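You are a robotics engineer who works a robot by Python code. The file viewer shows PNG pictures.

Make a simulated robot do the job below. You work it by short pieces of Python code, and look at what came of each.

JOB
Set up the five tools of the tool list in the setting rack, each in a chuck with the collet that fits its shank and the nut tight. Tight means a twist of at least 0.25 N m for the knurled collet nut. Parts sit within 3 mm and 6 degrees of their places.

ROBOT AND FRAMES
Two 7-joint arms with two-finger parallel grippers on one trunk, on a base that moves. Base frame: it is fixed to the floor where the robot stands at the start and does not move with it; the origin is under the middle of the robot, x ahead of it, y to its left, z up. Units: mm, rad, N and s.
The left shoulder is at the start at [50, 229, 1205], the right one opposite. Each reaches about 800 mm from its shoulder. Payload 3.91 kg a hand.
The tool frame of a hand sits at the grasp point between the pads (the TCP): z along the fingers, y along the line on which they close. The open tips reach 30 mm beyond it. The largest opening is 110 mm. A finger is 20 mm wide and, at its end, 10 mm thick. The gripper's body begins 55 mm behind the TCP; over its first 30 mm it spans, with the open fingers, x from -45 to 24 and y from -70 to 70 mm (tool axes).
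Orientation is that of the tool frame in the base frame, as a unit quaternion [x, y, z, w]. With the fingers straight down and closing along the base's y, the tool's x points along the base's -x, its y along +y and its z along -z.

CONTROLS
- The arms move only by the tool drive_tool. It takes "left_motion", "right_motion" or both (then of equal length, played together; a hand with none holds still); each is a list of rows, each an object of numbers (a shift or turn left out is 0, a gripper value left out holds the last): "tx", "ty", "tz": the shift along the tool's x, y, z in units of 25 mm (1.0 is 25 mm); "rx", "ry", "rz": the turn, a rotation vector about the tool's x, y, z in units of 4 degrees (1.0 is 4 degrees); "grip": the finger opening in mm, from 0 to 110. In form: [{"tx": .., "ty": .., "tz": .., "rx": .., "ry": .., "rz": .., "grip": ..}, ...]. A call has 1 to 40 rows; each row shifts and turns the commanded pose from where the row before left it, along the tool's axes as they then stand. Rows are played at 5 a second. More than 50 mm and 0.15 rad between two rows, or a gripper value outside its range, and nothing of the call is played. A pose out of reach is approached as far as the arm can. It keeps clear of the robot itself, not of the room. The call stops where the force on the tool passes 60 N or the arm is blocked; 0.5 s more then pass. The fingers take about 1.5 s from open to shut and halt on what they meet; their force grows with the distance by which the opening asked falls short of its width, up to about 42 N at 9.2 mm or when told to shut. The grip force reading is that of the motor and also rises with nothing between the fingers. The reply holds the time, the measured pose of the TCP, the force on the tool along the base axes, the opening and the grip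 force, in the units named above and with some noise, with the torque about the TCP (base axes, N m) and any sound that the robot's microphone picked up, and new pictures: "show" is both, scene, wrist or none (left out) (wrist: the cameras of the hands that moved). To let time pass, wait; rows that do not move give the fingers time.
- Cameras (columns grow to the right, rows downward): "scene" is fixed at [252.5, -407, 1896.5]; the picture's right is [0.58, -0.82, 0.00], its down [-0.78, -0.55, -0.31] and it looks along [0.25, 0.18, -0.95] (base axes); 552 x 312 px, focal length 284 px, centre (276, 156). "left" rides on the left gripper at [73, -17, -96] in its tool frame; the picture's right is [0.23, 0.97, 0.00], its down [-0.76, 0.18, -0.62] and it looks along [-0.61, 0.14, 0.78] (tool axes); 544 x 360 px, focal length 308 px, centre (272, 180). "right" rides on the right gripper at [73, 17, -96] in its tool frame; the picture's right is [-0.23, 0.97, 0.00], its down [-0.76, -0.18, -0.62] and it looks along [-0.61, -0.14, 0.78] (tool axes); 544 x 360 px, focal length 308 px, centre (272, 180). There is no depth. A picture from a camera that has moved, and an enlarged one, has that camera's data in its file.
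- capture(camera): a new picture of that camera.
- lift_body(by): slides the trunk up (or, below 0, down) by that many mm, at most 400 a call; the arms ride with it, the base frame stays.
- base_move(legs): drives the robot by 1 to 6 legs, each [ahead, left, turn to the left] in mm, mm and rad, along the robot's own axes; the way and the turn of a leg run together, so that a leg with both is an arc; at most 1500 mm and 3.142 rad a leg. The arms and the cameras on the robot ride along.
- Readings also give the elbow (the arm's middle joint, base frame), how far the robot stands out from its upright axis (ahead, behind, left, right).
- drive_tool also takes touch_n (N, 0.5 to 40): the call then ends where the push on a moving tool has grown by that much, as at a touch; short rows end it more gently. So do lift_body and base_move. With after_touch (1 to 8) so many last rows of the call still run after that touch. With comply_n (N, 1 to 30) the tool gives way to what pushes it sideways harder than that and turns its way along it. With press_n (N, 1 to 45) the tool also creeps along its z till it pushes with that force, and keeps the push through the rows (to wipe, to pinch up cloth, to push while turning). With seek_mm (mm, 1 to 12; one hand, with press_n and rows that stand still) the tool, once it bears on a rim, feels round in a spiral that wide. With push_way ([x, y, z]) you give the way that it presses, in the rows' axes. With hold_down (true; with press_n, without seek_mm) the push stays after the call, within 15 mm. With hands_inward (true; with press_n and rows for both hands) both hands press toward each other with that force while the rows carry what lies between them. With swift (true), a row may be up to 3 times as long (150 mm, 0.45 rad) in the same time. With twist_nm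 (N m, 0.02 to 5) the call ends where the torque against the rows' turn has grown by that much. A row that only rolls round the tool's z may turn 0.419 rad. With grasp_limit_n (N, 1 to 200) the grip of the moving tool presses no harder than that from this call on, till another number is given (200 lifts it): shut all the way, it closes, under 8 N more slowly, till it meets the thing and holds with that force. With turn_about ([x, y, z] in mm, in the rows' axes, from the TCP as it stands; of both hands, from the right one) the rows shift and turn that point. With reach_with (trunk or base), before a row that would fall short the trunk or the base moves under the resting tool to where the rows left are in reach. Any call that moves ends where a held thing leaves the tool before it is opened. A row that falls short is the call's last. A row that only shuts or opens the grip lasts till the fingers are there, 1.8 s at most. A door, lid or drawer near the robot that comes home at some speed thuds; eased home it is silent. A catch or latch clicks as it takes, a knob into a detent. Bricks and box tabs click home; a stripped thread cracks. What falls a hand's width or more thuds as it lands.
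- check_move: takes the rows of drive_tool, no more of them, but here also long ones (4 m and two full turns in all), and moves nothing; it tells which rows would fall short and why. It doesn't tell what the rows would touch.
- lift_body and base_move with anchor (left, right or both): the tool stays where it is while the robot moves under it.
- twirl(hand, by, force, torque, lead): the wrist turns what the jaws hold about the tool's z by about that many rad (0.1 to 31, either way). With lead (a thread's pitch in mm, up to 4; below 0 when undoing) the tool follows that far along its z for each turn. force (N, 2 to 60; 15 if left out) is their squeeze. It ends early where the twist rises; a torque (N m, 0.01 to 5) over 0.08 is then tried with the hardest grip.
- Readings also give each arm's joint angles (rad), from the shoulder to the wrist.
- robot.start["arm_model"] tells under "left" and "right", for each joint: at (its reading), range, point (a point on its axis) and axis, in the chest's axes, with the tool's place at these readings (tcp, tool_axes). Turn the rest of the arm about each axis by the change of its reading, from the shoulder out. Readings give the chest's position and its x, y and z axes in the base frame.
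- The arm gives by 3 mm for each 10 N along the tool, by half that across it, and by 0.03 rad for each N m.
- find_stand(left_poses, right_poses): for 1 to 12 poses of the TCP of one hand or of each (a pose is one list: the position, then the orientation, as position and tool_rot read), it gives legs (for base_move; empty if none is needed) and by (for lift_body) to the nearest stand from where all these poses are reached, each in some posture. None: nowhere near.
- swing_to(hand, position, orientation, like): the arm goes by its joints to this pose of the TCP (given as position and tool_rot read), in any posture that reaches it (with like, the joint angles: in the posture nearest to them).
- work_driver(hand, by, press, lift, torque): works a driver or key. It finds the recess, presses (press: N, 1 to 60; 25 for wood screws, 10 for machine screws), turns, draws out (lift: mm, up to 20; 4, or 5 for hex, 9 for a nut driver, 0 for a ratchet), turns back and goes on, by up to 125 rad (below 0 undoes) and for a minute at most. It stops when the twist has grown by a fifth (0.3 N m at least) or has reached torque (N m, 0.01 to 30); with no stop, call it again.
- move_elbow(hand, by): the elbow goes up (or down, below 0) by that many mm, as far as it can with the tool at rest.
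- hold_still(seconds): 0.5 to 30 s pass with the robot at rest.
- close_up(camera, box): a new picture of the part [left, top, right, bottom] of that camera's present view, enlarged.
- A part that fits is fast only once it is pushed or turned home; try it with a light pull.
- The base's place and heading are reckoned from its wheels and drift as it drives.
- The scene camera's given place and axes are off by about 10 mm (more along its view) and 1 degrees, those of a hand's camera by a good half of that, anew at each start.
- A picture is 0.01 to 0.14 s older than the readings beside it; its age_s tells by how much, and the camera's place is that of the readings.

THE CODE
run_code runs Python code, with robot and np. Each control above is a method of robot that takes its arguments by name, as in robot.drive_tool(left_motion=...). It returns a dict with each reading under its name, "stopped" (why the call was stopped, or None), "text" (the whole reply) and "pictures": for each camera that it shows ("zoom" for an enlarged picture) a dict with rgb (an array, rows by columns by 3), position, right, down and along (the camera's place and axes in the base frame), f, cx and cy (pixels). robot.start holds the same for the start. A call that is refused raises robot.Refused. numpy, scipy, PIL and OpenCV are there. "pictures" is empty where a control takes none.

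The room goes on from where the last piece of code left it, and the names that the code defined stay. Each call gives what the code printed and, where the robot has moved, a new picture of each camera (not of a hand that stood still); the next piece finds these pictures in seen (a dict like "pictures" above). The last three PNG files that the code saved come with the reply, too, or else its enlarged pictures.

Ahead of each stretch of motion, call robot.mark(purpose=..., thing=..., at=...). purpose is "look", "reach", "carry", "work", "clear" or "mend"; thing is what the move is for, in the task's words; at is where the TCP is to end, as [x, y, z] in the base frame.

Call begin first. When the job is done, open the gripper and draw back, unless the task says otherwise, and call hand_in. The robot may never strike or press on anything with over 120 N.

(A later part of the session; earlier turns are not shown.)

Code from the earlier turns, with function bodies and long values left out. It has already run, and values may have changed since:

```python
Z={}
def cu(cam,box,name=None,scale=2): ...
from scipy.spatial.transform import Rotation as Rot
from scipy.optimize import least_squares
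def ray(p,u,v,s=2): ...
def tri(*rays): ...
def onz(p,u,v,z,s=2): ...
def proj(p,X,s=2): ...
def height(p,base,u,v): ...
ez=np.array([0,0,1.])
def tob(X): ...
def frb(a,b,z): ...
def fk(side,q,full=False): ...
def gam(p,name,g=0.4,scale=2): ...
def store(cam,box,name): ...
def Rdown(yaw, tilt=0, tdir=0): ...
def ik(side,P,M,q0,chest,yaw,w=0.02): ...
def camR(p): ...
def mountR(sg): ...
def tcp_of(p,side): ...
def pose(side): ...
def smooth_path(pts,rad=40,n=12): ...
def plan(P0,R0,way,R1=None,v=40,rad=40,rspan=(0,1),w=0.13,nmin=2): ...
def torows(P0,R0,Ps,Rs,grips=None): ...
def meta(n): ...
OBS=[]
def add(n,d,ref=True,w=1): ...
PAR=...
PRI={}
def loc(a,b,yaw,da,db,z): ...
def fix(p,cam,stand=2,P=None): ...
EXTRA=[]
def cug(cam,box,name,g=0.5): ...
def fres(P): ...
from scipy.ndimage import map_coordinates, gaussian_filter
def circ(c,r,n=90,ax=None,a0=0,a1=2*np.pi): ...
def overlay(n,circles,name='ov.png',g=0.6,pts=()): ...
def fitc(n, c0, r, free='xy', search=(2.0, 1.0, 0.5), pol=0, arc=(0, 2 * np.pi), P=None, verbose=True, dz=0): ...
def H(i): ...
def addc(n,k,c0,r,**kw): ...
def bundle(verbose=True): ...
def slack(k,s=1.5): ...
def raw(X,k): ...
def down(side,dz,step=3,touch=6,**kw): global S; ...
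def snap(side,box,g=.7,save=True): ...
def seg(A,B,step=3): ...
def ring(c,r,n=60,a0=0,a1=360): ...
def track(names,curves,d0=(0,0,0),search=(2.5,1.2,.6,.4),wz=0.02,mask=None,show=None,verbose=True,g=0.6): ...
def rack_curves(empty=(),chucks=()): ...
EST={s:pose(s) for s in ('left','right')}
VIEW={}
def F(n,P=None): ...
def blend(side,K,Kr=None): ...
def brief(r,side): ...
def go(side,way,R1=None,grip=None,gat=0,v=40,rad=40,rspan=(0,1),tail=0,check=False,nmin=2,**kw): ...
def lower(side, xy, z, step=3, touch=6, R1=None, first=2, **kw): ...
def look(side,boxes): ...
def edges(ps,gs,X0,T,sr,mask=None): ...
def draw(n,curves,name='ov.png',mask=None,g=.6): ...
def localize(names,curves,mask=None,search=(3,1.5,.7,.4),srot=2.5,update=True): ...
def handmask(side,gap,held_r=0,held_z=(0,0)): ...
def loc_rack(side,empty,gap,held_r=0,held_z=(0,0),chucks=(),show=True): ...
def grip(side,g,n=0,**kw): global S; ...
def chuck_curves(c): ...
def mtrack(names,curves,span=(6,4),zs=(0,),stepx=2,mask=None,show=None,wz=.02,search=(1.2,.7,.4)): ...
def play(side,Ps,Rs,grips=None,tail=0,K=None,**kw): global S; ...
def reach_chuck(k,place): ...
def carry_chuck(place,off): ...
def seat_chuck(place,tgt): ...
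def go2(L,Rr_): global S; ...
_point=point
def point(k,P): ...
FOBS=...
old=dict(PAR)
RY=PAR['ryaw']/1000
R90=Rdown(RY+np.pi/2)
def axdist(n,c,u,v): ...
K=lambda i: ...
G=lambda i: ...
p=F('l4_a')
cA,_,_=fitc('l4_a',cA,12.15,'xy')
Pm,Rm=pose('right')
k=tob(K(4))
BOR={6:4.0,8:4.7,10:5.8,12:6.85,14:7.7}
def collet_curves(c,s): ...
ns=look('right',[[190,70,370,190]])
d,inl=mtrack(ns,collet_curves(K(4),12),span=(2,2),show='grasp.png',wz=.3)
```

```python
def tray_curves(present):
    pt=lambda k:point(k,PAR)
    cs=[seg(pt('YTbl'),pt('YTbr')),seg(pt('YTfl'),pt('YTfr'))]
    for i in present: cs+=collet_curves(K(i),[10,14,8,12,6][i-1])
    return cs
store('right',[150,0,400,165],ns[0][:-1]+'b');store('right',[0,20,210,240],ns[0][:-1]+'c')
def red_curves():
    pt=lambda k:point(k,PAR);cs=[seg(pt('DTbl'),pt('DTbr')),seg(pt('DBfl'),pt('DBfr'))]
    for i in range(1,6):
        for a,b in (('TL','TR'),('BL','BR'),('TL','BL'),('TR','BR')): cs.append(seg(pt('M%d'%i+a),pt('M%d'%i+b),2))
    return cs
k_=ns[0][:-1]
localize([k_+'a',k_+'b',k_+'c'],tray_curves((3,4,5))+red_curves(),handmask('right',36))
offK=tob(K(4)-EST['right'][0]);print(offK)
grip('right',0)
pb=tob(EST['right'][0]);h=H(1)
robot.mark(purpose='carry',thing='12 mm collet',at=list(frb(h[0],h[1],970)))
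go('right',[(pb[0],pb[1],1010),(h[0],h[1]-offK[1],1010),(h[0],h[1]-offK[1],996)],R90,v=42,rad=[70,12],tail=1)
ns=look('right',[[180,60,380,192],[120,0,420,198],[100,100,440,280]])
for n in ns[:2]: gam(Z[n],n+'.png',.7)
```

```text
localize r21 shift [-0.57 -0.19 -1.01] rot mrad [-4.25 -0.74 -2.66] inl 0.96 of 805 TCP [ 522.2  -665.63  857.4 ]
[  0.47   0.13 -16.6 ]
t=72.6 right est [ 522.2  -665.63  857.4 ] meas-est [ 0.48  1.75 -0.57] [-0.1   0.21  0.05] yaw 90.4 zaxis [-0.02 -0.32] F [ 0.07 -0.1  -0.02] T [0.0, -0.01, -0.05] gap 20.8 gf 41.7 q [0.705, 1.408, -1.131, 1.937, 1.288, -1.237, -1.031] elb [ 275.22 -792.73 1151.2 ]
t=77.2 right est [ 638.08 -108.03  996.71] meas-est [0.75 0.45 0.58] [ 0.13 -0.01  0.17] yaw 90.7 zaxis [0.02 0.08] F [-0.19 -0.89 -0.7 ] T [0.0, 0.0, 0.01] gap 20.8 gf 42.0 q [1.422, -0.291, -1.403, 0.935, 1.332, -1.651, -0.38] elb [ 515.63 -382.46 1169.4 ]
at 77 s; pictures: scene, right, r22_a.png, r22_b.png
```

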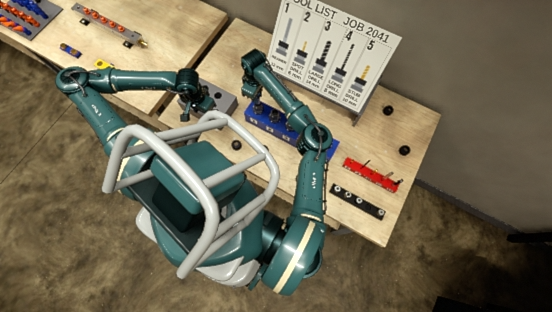

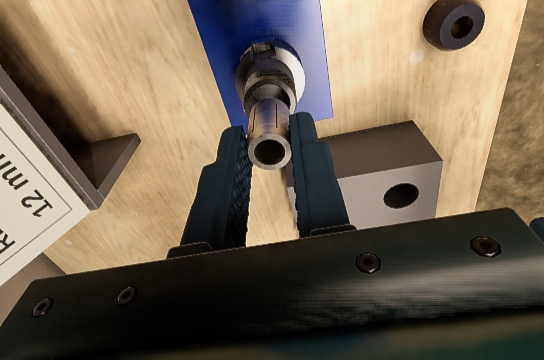

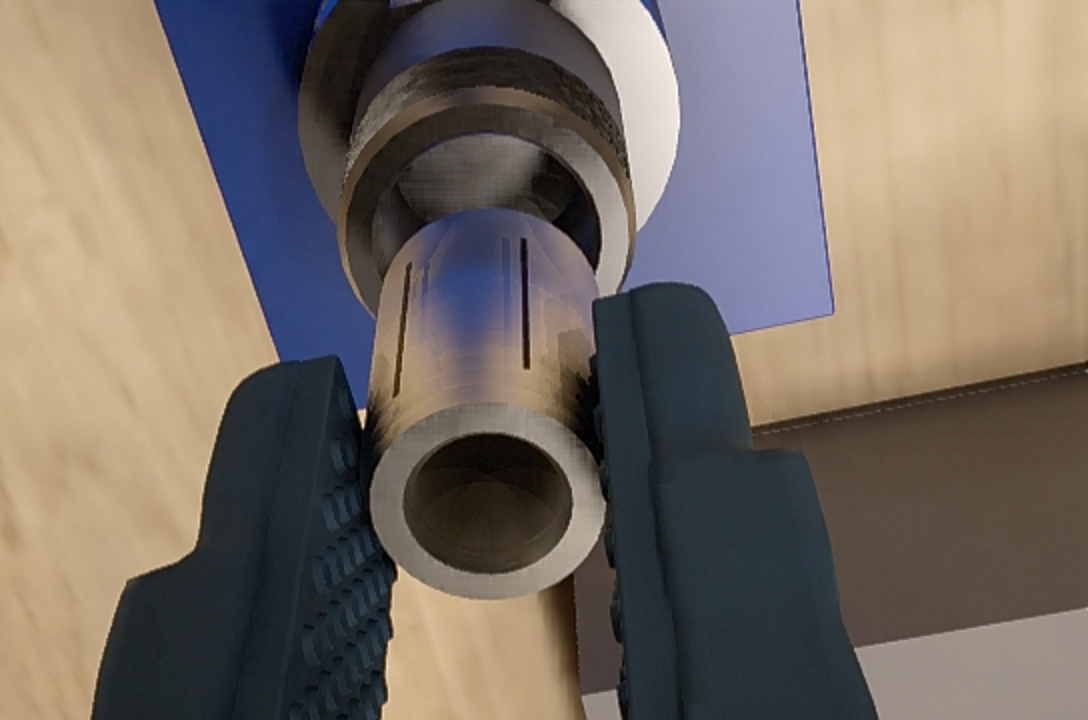

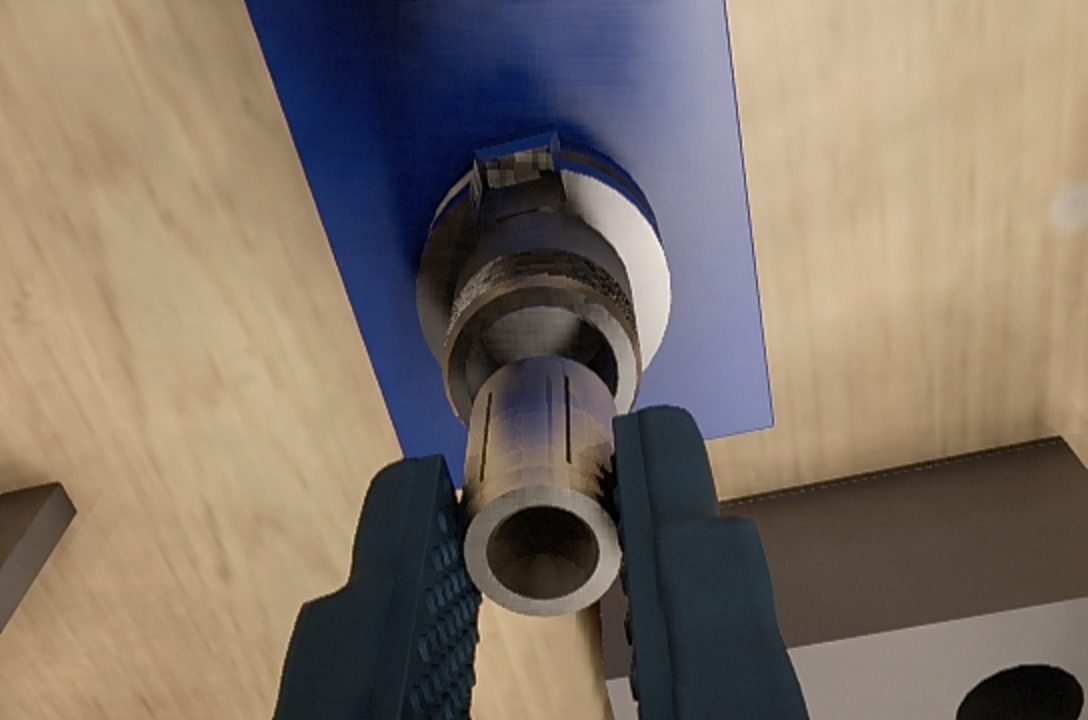

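```python
CH=52.2
def Ct(i): return point('H%d'%i,PAR)+[0,0,CH]
def chuck90(c): return [ring(c,12.15,48,170,370),ring(c,15,40,200,340),ring(c-[0,0,31],23,20,180,240),ring(c-[0,0,31],23,20,300,360)]
def top_edges(): 
    pt=lambda k:point(k,PAR)
    return [seg(pt('RTbl'),pt('RTbr'),2),seg(pt('RTfl'),pt('RTfr'),2),seg(pt('RTfl'),pt('RTbl'),2),seg(pt('RTfr'),pt('RTbr'),2)]
mk=handmask('right',21,11.5,(16,54))
localize(ns[:2],top_edges()+chuck90(Ct(1)),mk)
d,inl=track(ns[:1],chuck90(Ct(1)),mask=mk,search=(1,.5),wz=1)
P,R=EST['right']
dk,inl=track(ns[:1],collet_curves(P+[0,0,offK[2]],12),search=(1.5,.7,.4),wz=3)
ck=P+[0,0,offK[2]]+dk
p=F(ns[0])
for u,v in [(490,208)]:
  for r in (10,10.5,11):
    o,dd=ray(p,u,v);t=np.roots([dd[:2]@dd[:2],2*(o-ck)[:2]@dd[:2],(o-ck)[:2]@(o-ck)[:2]-r*r]).min();print(r,(o+t*dd)[2]-ck[2])
draw(ns[0],top_edges()+chuck90(Ct(1)+d)+collet_curves(ck,12)+[ring(ck-[0,0,34],11,40,180,360)])
print('collet->bore',tob(Ct(1)+d-ck))
```

```text
localize r22 shift [-1.48  0.69 -0.33] rot mrad [-0.17 -7.02  0.89] inl 0.98 of 377 TCP [ 636.59 -107.35  996.37]
track [ 0.03  0.01 -0.08] sd [0.04 0.1  0.27] inl 0.93 of 111
track [-0.11 -1.    1.32] sd [0.04 0.18 0.28] inl 0.98 of 100
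10 -35.843459229527525
10.5 -34.708554378635085
11 -33.57377366793173
collet->bore [  0.71  -0.1  -49.21]
at 77 s; pictures: ov.png
```

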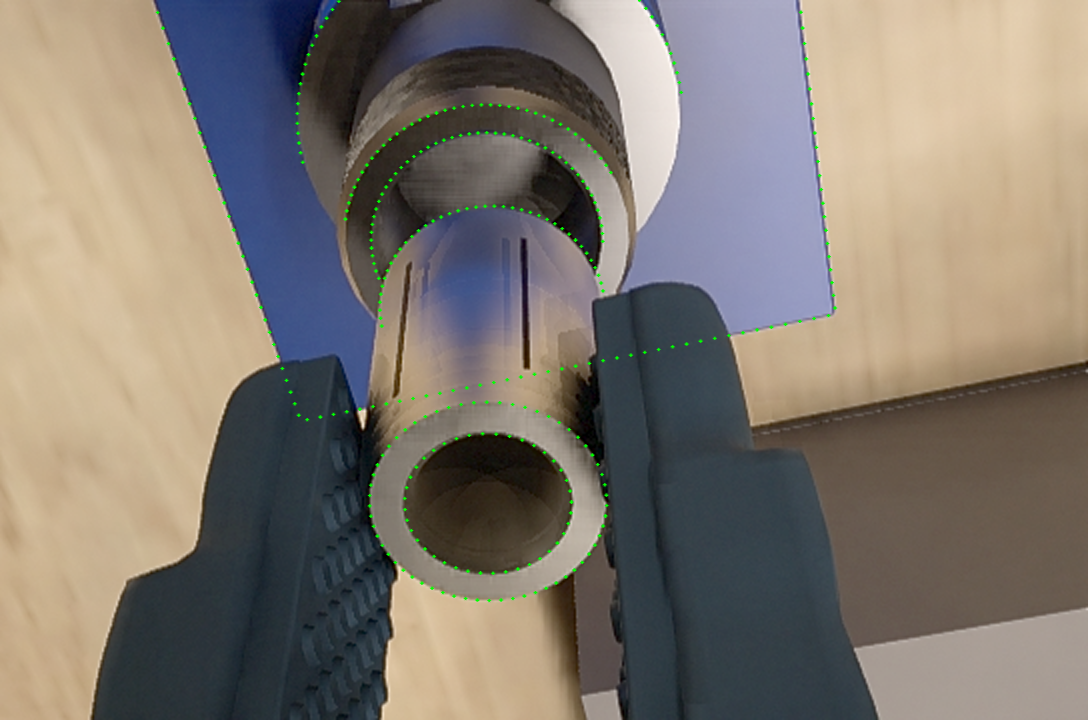

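```python
pb=tob(EST['right'][0])
Rk=EST['right'][1]
lower('right',pb[:2]+[0.7,-0.5],960,step=3,touch=5)
ns=look('right',[[180,60,380,192],[120,0,420,198]])
localize(ns,top_edges()+chuck90(Ct(1)),handmask('right',21,11.5,(16,54)))
gam(Z[ns[0]],'g1.png',.7)
```

```text
t=80.1 right est [ 637.46 -107.88  960.18] meas-est [ 0.94 -0.21  1.01] [0.04 0.26 0.02] yaw 90.8 zaxis [0.35 0.05] F [0.58 0.75 1.7 ] T [-0.04, 0.01, -0.02] gap 20.8 gf 42.1 q [1.361, -0.293, -1.436, 0.915, 1.293, -1.597, -0.394] elb [ 510.1  -379.41 1149.4 ]
localize r23 shift [-0.22 -0.2   1.64] rot mrad [4.66 0.35 0.05] inl 0.96 of 299 TCP [ 637.24 -108.09  961.82]
at 80 s; pictures: scene, right, g1.png
```

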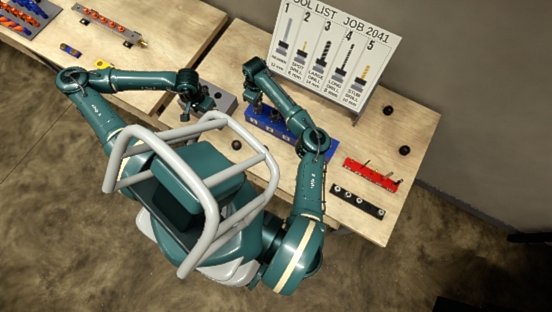

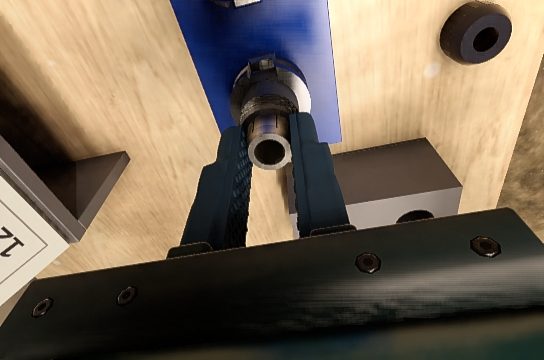

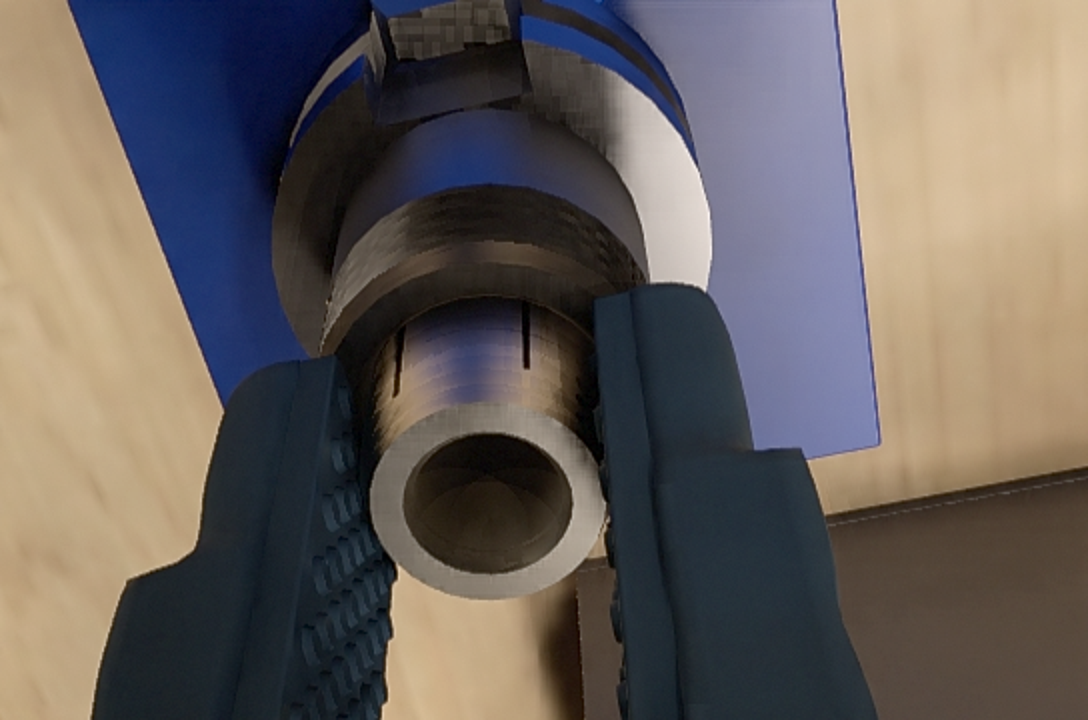

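```python
pb=tob(EST['right'][0])
robot.mark(purpose='clear',thing='12 mm collet',at=list(frb(pb[0],pb[1],pb[2]+1.5)))
P,R=EST['right']
play('right',[P+[0,0,1.5],P+[0,0,1.5]],[R,R],[36,36],tail=2)
ns=look('right',[[180,60,380,192],[120,0,420,198]])
localize(ns,top_edges()+chuck90(Ct(1))[1:],handmask('right',36))
d,inl=mtrack(ns[:1],collet_curves(Ct(1)+[0,0,8],12),span=(0,0),zs=(-6,-3,0,3,6),show='ov.png')
```

```text
t=80.9 right est [ 637.4  -108.07  962.98] meas-est [ 0.9   0.09 -1.9 ] [-0.18  0.19  0.03] yaw 90.8 zaxis [0.31 0.28] F [-0.09 -0.07  0.19] T [0.0, -0.01, -0.04] gap 35.9 gf 0.0 q [1.361, -0.293, -1.436, 0.916, 1.293, -1.597, -0.393] elb [ 510.1  -379.41 1149.4 ]
localize r24 shift [-0.18  0.29 -1.42] rot mrad [-5.12 -0.8  -0.3 ] inl 0.94 of 326 TCP [ 637.21 -107.78  961.57]
track [0.22 0.18 5.14] sd [0.04 0.19 0.29] inl 0.97 of 100
at 81 s; pictures: scene, right, ov.png
```

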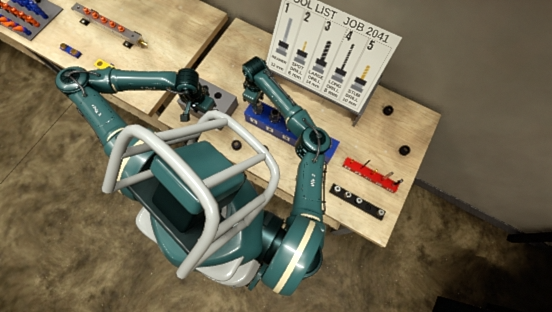

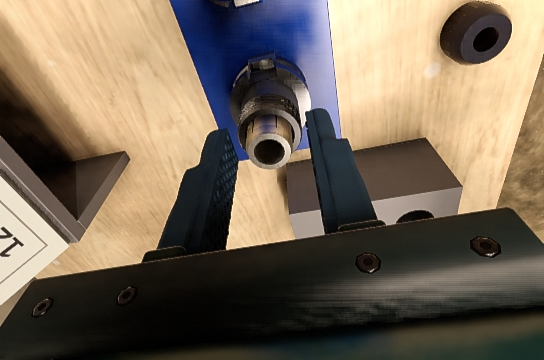

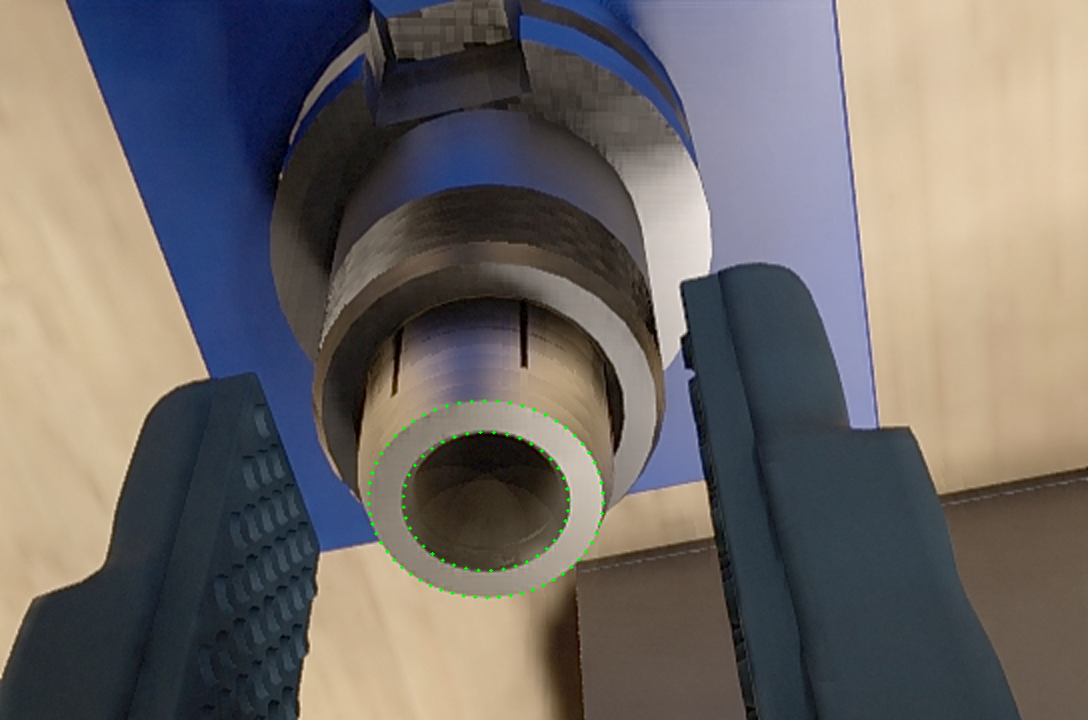

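```python
SIZES=[10,14,8,12,6];present={1,2,3,5}
def reach_collet(i):
    s=SIZES[i-1];pb=tob(EST['right'][0]);k=tob(K(i))
    robot.mark(purpose='reach',thing='%d mm collet'%s,at=list(frb(k[0],k[1],k[2]+19)))
    go('right',[(pb[0],pb[1],1005),(k[0],k[1],1005),(k[0],k[1],k[2]+20.5)],R90,grip=36,v=42,rad=[18,60],tail=1)
    ns=look('right',[[190,70,370,190],[150,0,400,165],[0,20,210,240]])
    mk=handmask('right',36)
    d,inl=mtrack(ns[:1],collet_curves(K(i),s),span=(4,4),wz=1);VIEW[ns[0][:-2]]=(EST['right'][0]-d,EST['right'][1]);EST['right']=VIEW[ns[0][:-2]]
    cs=tray_curves([j for j in present if abs(j-i)<=1])+red_curves()
    inl=localize(ns,cs,mk,search=(2,1,.6,.4))
    c,r,_=fitc(ns[0],K(i),BOR[s],'xyr',search=(.8,.4))
    draw(ns[0],cs,'grasp.png',mask=mk)
    off=tob(c-EST['right'][0]);print('collet-TCP',off)
    return off,inl
def carry_collet(i,place,off):
    s=SIZES[i-1];P,R=EST['right']
    if abs(off[0])>1.2 or abs(off[1])>2.5 or not -20.5<off[2]<-17:
        dl=frb(off[0],off[1],off[2]+18.7);play('right',[P+dl],[R],K=0);off=np.array([0,0,-18.7])
    grip('right',0);present.discard(i)
    pb=tob(EST['right'][0]);h=H(place)
    robot.mark(purpose='carry',thing='%d mm collet'%s,at=list(frb(h[0],h[1],964)))
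    go('right',[(pb[0],pb[1],1012),(h[0],h[1]-off[1],1012),(h[0],h[1]-off[1],997)],R90,v=42,rad=[70,12],tail=1)
    ns=look('right',[[180,60,380,192],[120,0,420,198]])
    mk=handmask('right',21,11.5,(16,55))
    d,inl=mtrack(ns[:1],chuck90(Ct(place)),span=(2,2),mask=mk,wz=1);VIEW[ns[0][:-2]]=(EST['right'][0]-d,EST['right'][1]);EST['right']=VIEW[ns[0][:-2]]
    mk=handmask('right',21,11.5,(16,55))
    localize(ns,top_edges()+chuck90(Ct(place)),mk,search=(2,1,.6,.4),srot=1.5)
    mk=handmask('right',21,11.5,(16,55))
    d,inl=track(ns[:1],chuck90(Ct(place)),mask=mk,search=(1,.5),wz=10)
    P,R=EST['right'];c0=P+frb(0,off[1],off[2])
    dk,inl2=track(ns[:1],collet_curves(c0,s),search=(1.5,.7,.4),wz=10);ck=c0+dk
    draw(ns[0],top_edges()+chuck90(Ct(place)+d)+collet_curves(ck,s)+[ring(ck-[0,0,34],11,40,180,360)])
    e=tob(Ct(place)+d-ck);print('collet->bore',e)
    return e,min(inl,inl2),ck-P
def seat_collet(s,place,e,rel):
    pb=tob(EST['right'][0]);zs=Ct(place)[2]+13-rel[2]
    lower('right',pb[:2]+e[:2],zs-3.5,step=3.5,touch=4)
    ns=look('right',[[180,60,380,192],[120,0,420,198]])
    localize(ns,top_edges()+chuck90(Ct(place))[1:],handmask('right',21,11.5,(16,55)),srot=1.5)
    h=EST['right'][0][2]+rel[2]-Ct(place)[2];print('collet proud',h)
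    if h<16:
        pb=tob(EST['right'][0]);robot.mark(purpose='clear',thing='%d mm collet'%s,at=list(EST['right'][0]))
        grip('right',36)
        ns=look('right',[[180,60,380,192]])
        d,inl=track(ns[:1],collet_curves(Ct(place)+[0,0,13],s),search=(1.5,.7,.4),show='seat.png')
    return h
off,inl=reach_collet(5)
if inl>.7: e,inl,rel=carry_collet(5,2,off)
```

```text
t=85.5 right est [ 523.6  -709.87  861.18] meas-est [ 0.34  0.5  -0.09] [-0.01  0.32 -0.15] yaw 90.5 zaxis [-0.22  0.01] F [ 1.14  0.39 -0.4 ] T [-0.03, 0.02, 0.0] gap 35.9 gf 0.1 q [0.934, 1.473, -1.396, 1.831, 1.388, -1.154, -1.185] elb [ 266.57 -795.91 1177.2 ]
track [1.55 0.27 0.74] sd [0.03 0.1  0.15] inl 0.99 of 100
localize r25 shift [-0.06 -0.13  0.22] rot mrad [-0.38  0.55 -4.2 ] inl 0.95 of 479 TCP [ 521.99 -710.28  860.66]
r25_a circle [ 523.23 -710.15  840.79] r 4.02 inl 0.54
collet-TCP [  1.24   0.13 -19.87]
t=85.9 right est [ 523.23 -710.15  859.49] meas-est [-0.21  0.94  0.45] [0.04 0.23 0.1 ] yaw 90.3 zaxis [-0.31  0.01] F [0.71 0.03 0.  ] T [0.01, 0.01, 0.04] gap 35.9 gf 0.2 q [0.934, 1.468, -1.396, 1.829, 1.384, -1.152, -1.183] elb [ 267.22 -796.48 1178.6 ]
t=86.7 right est [ 523.23 -710.15  859.49] meas-est [-0.21  0.93  0.44] [0.03 0.23 0.09] yaw 90.3 zaxis [-0.31  0.01] F [ 0.16 -0.07 -0.25] T [-0.01, -0.01, -0.03] gap 21.1 gf 41.6 q [0.932, 1.468, -1.396, 1.829, 1.384, -1.152, -1.183] elb [ 267.22 -796.48 1178.6 ]
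t=90.9 right est [ 636.98 -183.19  997.28] meas-est [-0.81  0.21  0.23] [0.06 0.05 0.15] yaw 90.7 zaxis [-0.03  0.04] F [ 0.12 -0.82 -0.7 ] T [-0.01, -0.01, -0.01] gap 21.1 gf 41.9 q [1.4, -0.023, -1.398, 1.274, 1.356, -1.688, -0.318] elb [ 526.89 -460.92 1156.5 ]
track [ 1.13 -0.04 -0.97] sd [0.03 0.06 0.14] inl 0.93 of 115
localize r26 shift [ 0.07  0.21 -0.73] rot mrad [ 0.09 -0.11  1.21] inl 0.97 of 382 TCP [ 635.93 -182.94  997.53]
track [ 0.02  0.01 -0.  ] sd [0.03 0.04 0.02] inl 0.91 of 115
track [-0.23 -0.75  0.  ] sd [0.03 0.03 0.02] inl 0.97 of 100
collet->bore [  2.29   0.26 -46.88]
at 91 s; pictures: scene, right, grasp.png, ov.png
```

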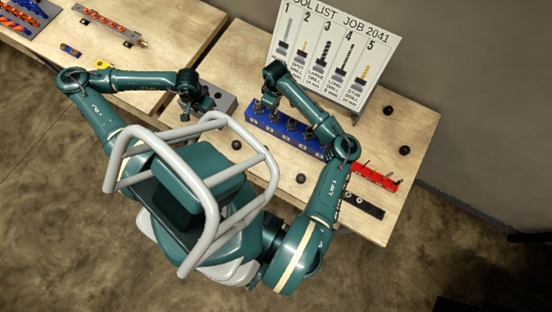

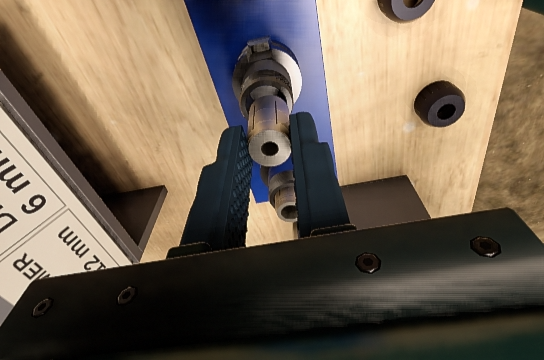

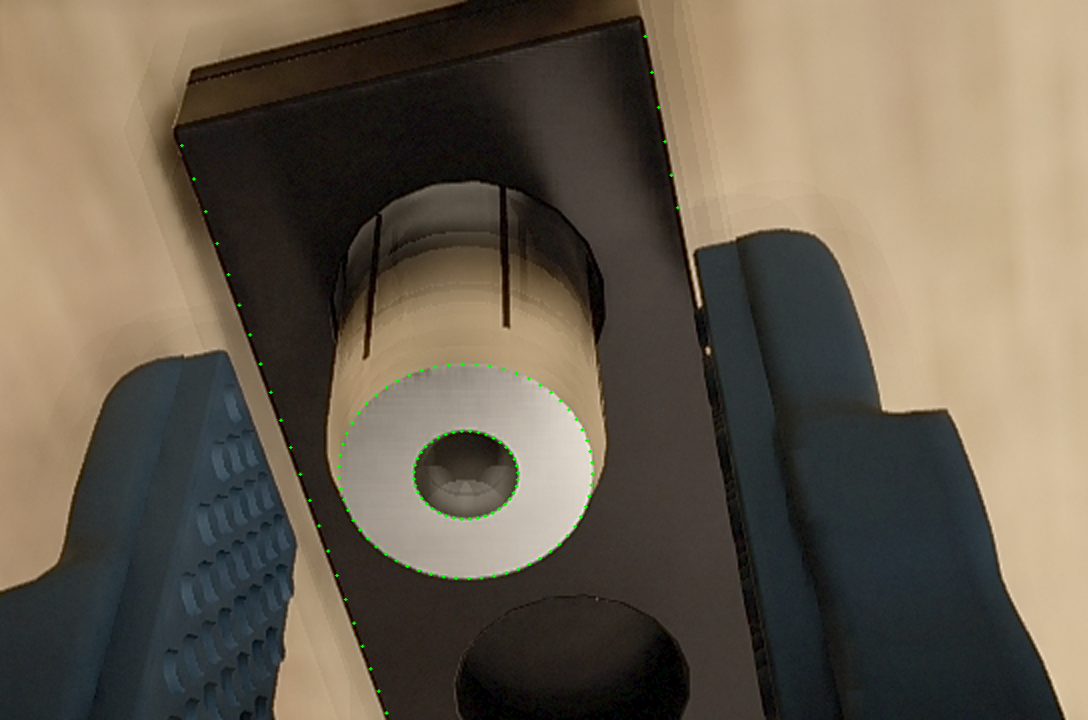

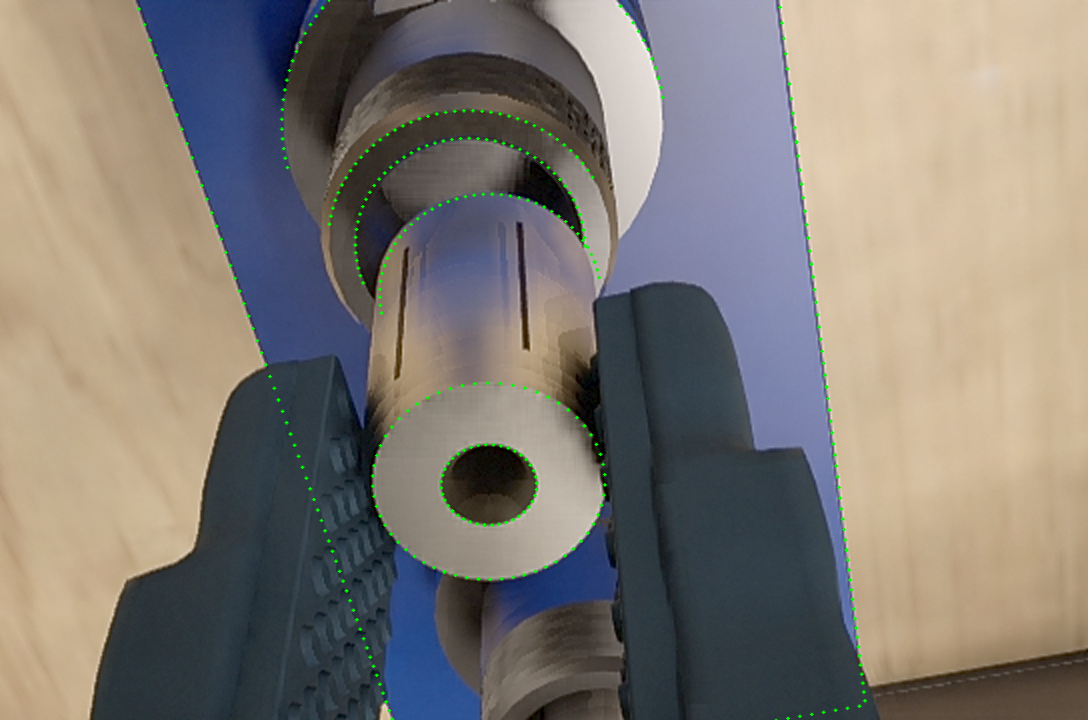

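```python
h=seat_collet(6,2,e,rel)
if h<16:
    off,inl=reach_collet(2)
    if inl>.7: e,inl,rel=carry_collet(2,3,off)
```

```text
t=93.9 right est [ 638.82 -183.49  964.65] meas-est [0. 0. 0.] [0. 0. 0.] yaw 90.9 zaxis [-0.26  0.09] F [-0.1   0.01  0.2 ] T [-0.01, -0.01, 0.0] gap 21.1 gf 42.4 q [1.346, -0.026, -1.429, 1.246, 1.312, -1.635, -0.337] elb [ 526.35 -461.37 1140.1 ]
   >> stopped in row 11 (right hand): the force on the tool changed by as much as was asked; the commanded pose now lies on the row's line, as far along as the tool got
localize r27 shift [ 0.23  3.5  -1.26] rot mrad [-52.83  -0.6   -0.7 ] inl 0.93 of 244 TCP [ 638.45 -179.18  963.38]
collet proud 12.728364164049367
t=94.4 right est [ 638.45 -179.18  963.38] meas-est [ 0.46 -4.33  1.16] [3.05 0.29 0.12] yaw 90.7 zaxis [-0.28 -2.97] F [-0.13 -0.15 -0.02] T [-0.02, -0.01, 0.0] gap 36.0 gf 0.0 q [1.346, -0.026, -1.429, 1.248, 1.312, -1.635, -0.337] elb [ 526.35 -461.37 1140.1 ]
track [-1.44 -5.31 11.47] sd [0.07 0.26 0.47] inl 0.69 of 100
t=97.9 right est [ 523.35 -573.21  844.09] meas-est [0. 0. 0.] [0. 0. 0.] yaw 90.5 zaxis [0.16 3.06] F [-1.8  -0.93 14.5 ] T [-0.19, 0.32, -0.01] gap 36.3 gf 0.6 q [0.922, 1.248, -1.426, 2.018, 1.208, -1.199, -0.77] elb [ 319.19 -776.61 1140.1 ]
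track [0.94 0.02 0.61] sd [0.04 0.11 0.14] inl 0.95 of 100
localize r29 shift [-0.23 -1.02  1.18] rot mrad [ 0.25 -1.35 -1.77] inl 0.80 of 700 TCP [ 522.19 -574.25  844.65]
r29_a circle [ 522.82 -575.02  840.79] r 7.98 inl 1.00
collet-TCP [ 0.63 -0.78 -3.86]
t=98.6 right est [ 522.82 -575.02  859.49] meas-est [-0.27  1.03 -3.86] [ 0.02  0.09 -0.  ] yaw 90.4 zaxis [0.23 3.07] F [-0.1   0.01 -0.2 ] T [-0.02, 0.01, 0.0] gap 35.7 gf 0.0 q [0.934, 1.264, -1.412, 2.039, 1.227, -1.22, -0.773] elb [ 318.32 -778.33 1142.6 ]
t=99.1 right est [ 522.82 -575.02  859.49] meas-est [ 0.54  0.33 -5.5 ] [0.06 0.07 0.11] yaw 90.4 zaxis [0.23 3.07] F [-0.01 -0.07  0.22] T [-0.01, 0.06, 0.02] gap 20.8 gf 41.7 q [0.935, 1.265, -1.412, 2.04, 1.229, -1.222, -0.771] elb [ 315.2  -779.34 1143.  ]
t=102.3 right est [ 638.38 -257.74  994.06] meas-est [-0.32  0.56 -2.41] [0.22 0.08 0.08] yaw 90.7 zaxis [-0.04  0.15] F [-0.36 -0.57 -0.5 ] T [0.0, 0.0, 0.04] gap 20.7 gf 42.1 q [1.346, 0.206, -1.361, 1.489, 1.34, -1.705, -0.34] elb [ 525.7  -533.14 1143.5 ]
track [ 0.56 -0.38  2.09] sd [0.03 0.06 0.15] inl 0.92 of 117
localize r30 shift [-0.04  0.21 -0.7 ] rot mrad [ 0.44 -2.07 -0.01] inl 0.97 of 379 TCP [ 637.79 -257.15  991.26]
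track [ 0.03 -0.   -0.  ] sd [0.03 0.04 0.02] inl 0.91 of 117
track [1.03 1.57 0.  ] sd [0.05 0.04 0.02] inl 0.72 of 100
collet->bore [ -0.01  -2.84 -40.61]
at 102 s; pictures: scene, right, seat.png, grasp.png, ov.png
```

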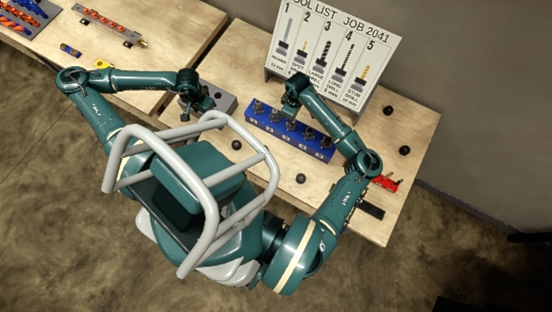

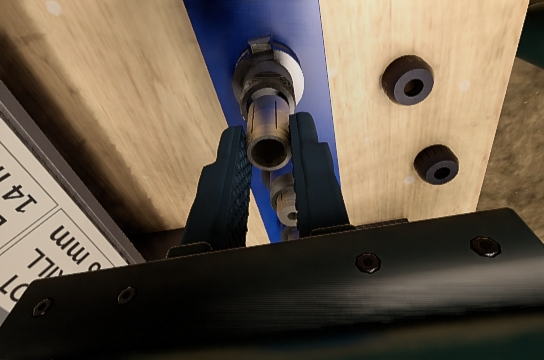

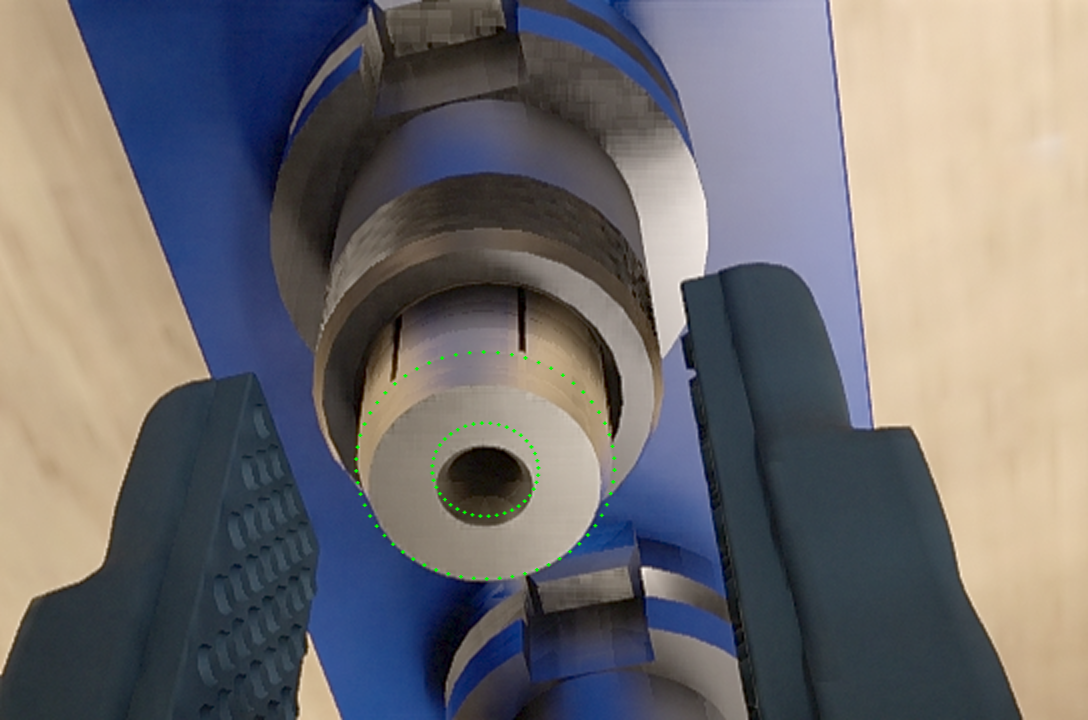

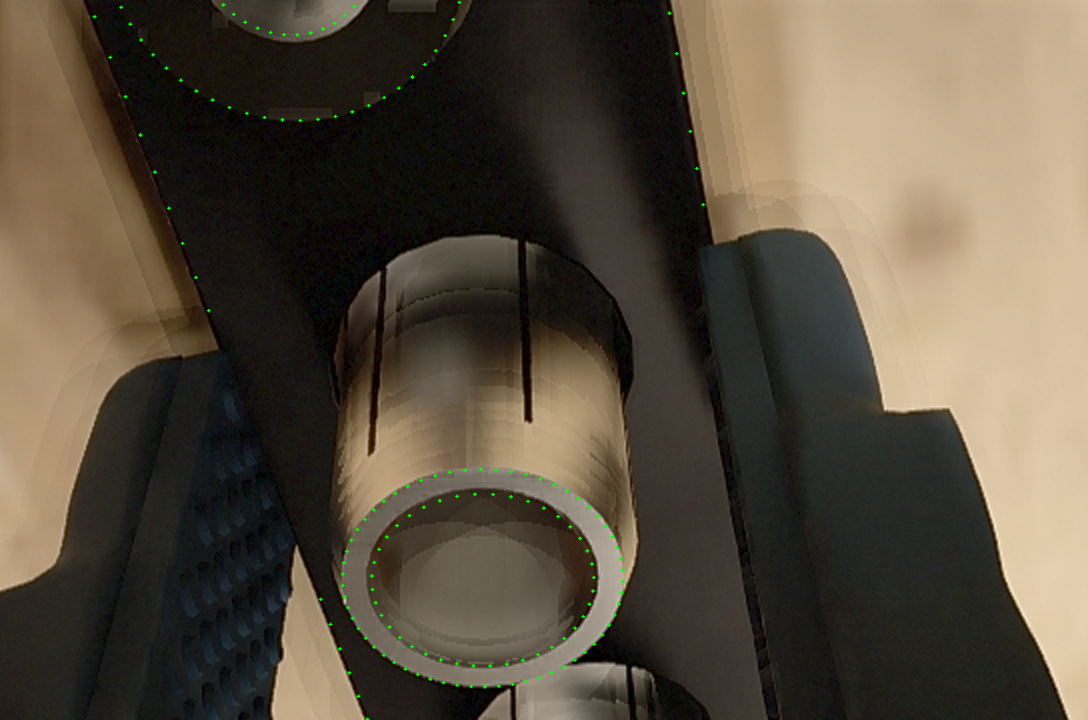

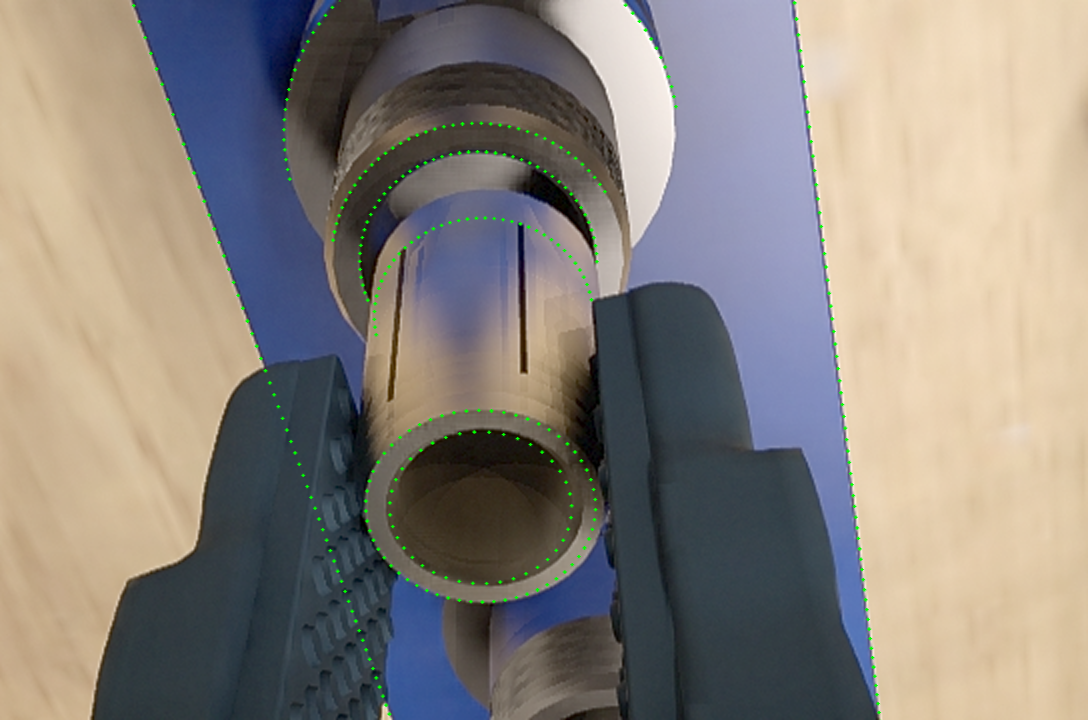

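```python
def localize(names,curves,mask=None,search=(3,1.5,.7,.4),srot=2.5,update=True):
    k=names[0].split('_')[0];side=meta(names[0])[0]
    X0=np.vstack([c[0] for c in curves]);T=np.vstack([c[1] for c in curves])
    gs=[gaussian_filter((Z[n]['rgb']/255.)**.6,(0.7,0.7,0)) for n in names]
    P0,R0=VIEW[k];x=np.zeros(6);Pm,Rm=tcp_of(Z[names[0]],side)
    r0=1000*Rot.from_matrix(Rm@R0.T).as_rotvec()*.5
    def setx(x): VIEW[k]=(P0+x[:3],Rot.from_rotvec(x[3:]/1000).as_matrix()@R0)
    for sr in search:
        setx(x);data=edges([F(n) for n in names],gs,X0,T,sr,mask);N=sum(len(d[0]) for d in data if d);fs=max(.12,sr/5)
        def raw_(x):
            setx(x);return np.concatenate([((proj(F(n),X0[d[0]],1)-d[1])*d[2]).sum(1)/d[3] for n,d in zip(names,data) if d])
        def f(x):
            e=raw_(x);e=np.sign(e)*fs*np.sqrt(np.log1p((e/fs)**2))
            return np.r_[e/.15*np.sqrt(15/N),x[:3]/3,(x[3:]-r0)/srot]
        x=least_squares(f,x,diff_step=None,x_scale=1).x
    e=raw_(x);tot=sum(d[4] for d in data if d);inl=np.sum(np.abs(e)<.25)/tot
    print('localize',k,'shift',tob(x[:3]),'rot mrad',x[3:],'inl %.2f of %d'%(inl,tot),'TCP',tob(VIEW[k][0]))
    dP=np.linalg.norm(VIEW[k][0]-Pm);dR=np.linalg.norm(Rot.from_matrix(VIEW[k][1]@Rm.T).as_rotvec())
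    if dP>6 or dR>.012:
        VIEW[k]=(P0,R0);raise RuntimeError('localize disagrees with the readings %.1f %.4f'%(dP,dR))
    if update: EST[side]=VIEW[k]
    return inl
BOR[14]=7.92
def ringax(c,r,ax,n=60,a0=0,a1=360):
    X=circ(c,r,n,ax,np.radians(a0),np.radians(a1));return X,np.cross(ax/np.linalg.norm(ax),X-c)/r
def fitbody(names,model,x0,sig,search=(2.5,1.2,.6,.4),mask=None):
    ps=[F(n) for n in names];gs=[gaussian_filter((p['rgb']/255.)**.6,(0.7,0.7,0)) for p in ps];x=np.array(x0,float)
    XT=lambda x:[np.vstack([c[j] for c in model(x)]) for j in (0,1)]
    for sr in search:
        X,T=XT(x);data=edges(ps,gs,X,T,sr,mask);N=sum(len(d[0]) for d in data if d);fs=max(.12,sr/5)
        def raw_(x):
            X=XT(x)[0];return np.concatenate([((proj(p,X[d[0]],1)-d[1])*d[2]).sum(1)/d[3] for p,d in zip(ps,data) if d])
        def f(x):
            e=raw_(x);e=np.sign(e)*fs*np.sqrt(np.log1p((e/fs)**2));return np.r_[e/.1*np.sqrt(25/N),(x-x0)/np.array(sig)]
        s=least_squares(f,x);x=s.x
    inl=np.sum(np.abs(raw_(x))<.25)/sum(d[4] for d in data if d)
    print('fit',x,'sd',np.sqrt(np.diag(np.linalg.pinv(s.jac.T@s.jac))),'inl %.2f'%inl)
    return x,inl
def collet_model(P,s):
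    def m(x):
        c=P+frb(*x[:3]);ax=frb(np.radians(x[3]),np.radians(x[4]),1);ax/=np.linalg.norm(ax)
        return [ringax(c,9.72,ax),ringax(c,BOR[s],ax,40),ringax(c-ax*x[5],x[6],ax,50,195,345)]
    return m
for n,s,z0 in (('r22_a',12,-16),('r26_a',6,-18.7)):
    x,_=fitbody([n],collet_model(VIEW[n[:-2]][0],s),[0,0,z0,0,0,34.5,10.7],[1,2,1,.5,.3,3,1])
P,R=EST['right'];m=collet_model(P,14)
x,_=fitbody(['r30_a'],m,[0.5,0,-15,0,3,x[5],x[6]],[1,2,2,1,2,.1,.05])
draw('r30_a',m(x));xk=x
print(tob(Ct(3)-P))
```

```text
fit [ -0.08  -0.9  -15.45  -0.25  -0.01  34.13  10.87] sd [0.08 0.26 0.39 0.15 0.27 0.46 0.12] inl 0.98
fit [ -0.24  -0.8  -18.62  -0.54   0.03  34.43  11.  ] sd [0.08 0.27 0.43 0.15 0.28 0.49 0.12] inl 0.97
fit [ -0.04  -1.56 -13.71   0.69   3.08  34.43  11.  ] sd [0.06 0.19 0.29 0.13 0.19 0.1  0.05] inl 0.97
[  0.99  -1.28 -59.31]
at 102 s; pictures: ov.png
```

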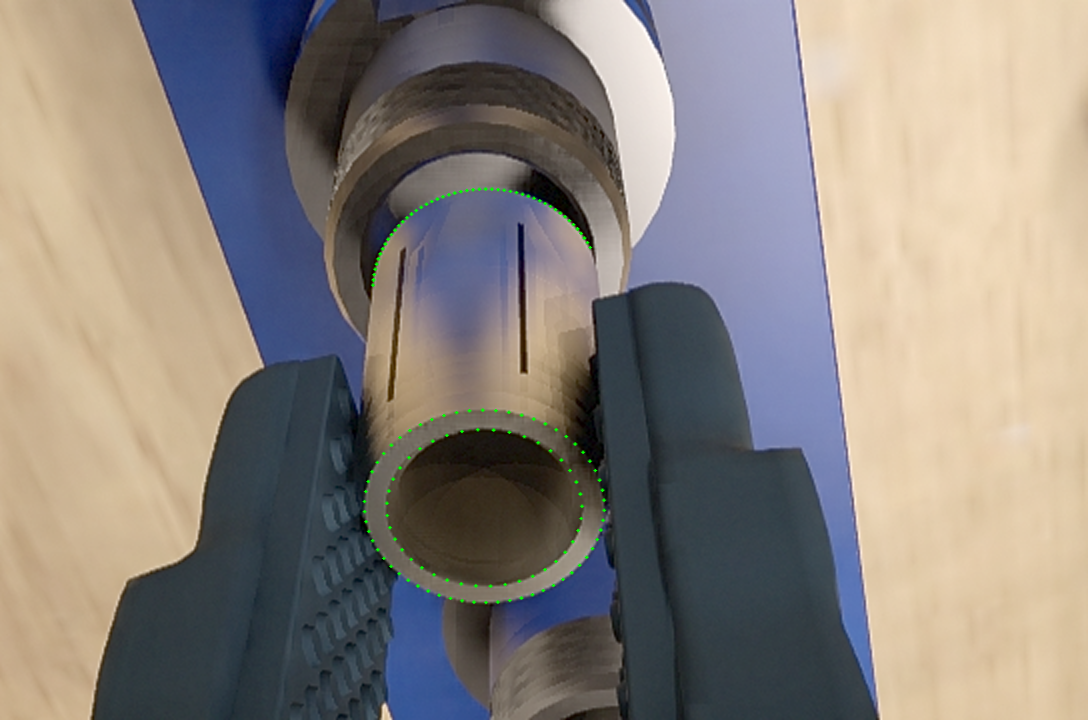

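```python
P,R=EST['right'];ax=frb(np.radians(xk[3])*.3,np.radians(xk[4]),1);ax/=np.linalg.norm(ax)
dR=Rot.from_rotvec(np.cross(ax,ez)).as_matrix();R1=dR@R;rel=dR@frb(*xk[:3])
tg=tob(Ct(3)-rel);print(tg)
robot.mark(purpose='carry',thing='14 mm collet',at=list(frb(tg[0],tg[1],963)))
lower('right',tg[:2],962.5,step=3,touch=4,R1=R1,first=2)
ns=look('right',[[180,60,380,192],[120,0,420,198]])
mk=handmask('right',21,11.5,(14,55))
localize(ns,top_edges()+chuck90(Ct(3))[1:],mk,srot=1.5)
h=EST['right'][0][2]+rel[2]-Ct(3)[2];print('proud',h);gam(Z[ns[0]],'g1.png',.7)
```

```text
[ 638.77 -257.6   945.73]
t=104.7 right est [ 639.01 -257.65  962.54] meas-est [ 1.36 -0.28  0.2 ] [-0.02 -0.    0.14] yaw 90.7 zaxis [0.28 3.23] F [ 0.22 -0.83 -0.7 ] T [0.0, -0.01, -0.01] gap 20.7 gf 41.8 q [1.285, 0.234, -1.37, 1.499, 1.297, -1.623, -0.361] elb [ 518.9  -542.13 1124.7 ]
localize r31 shift [0.6  0.06 0.66] rot mrad [-0.04 -0.45  1.14] inl 0.98 of 258 TCP [ 639.61 -257.6   963.19]
proud 17.458856134927714
at 105 s; pictures: scene, right, g1.png
```

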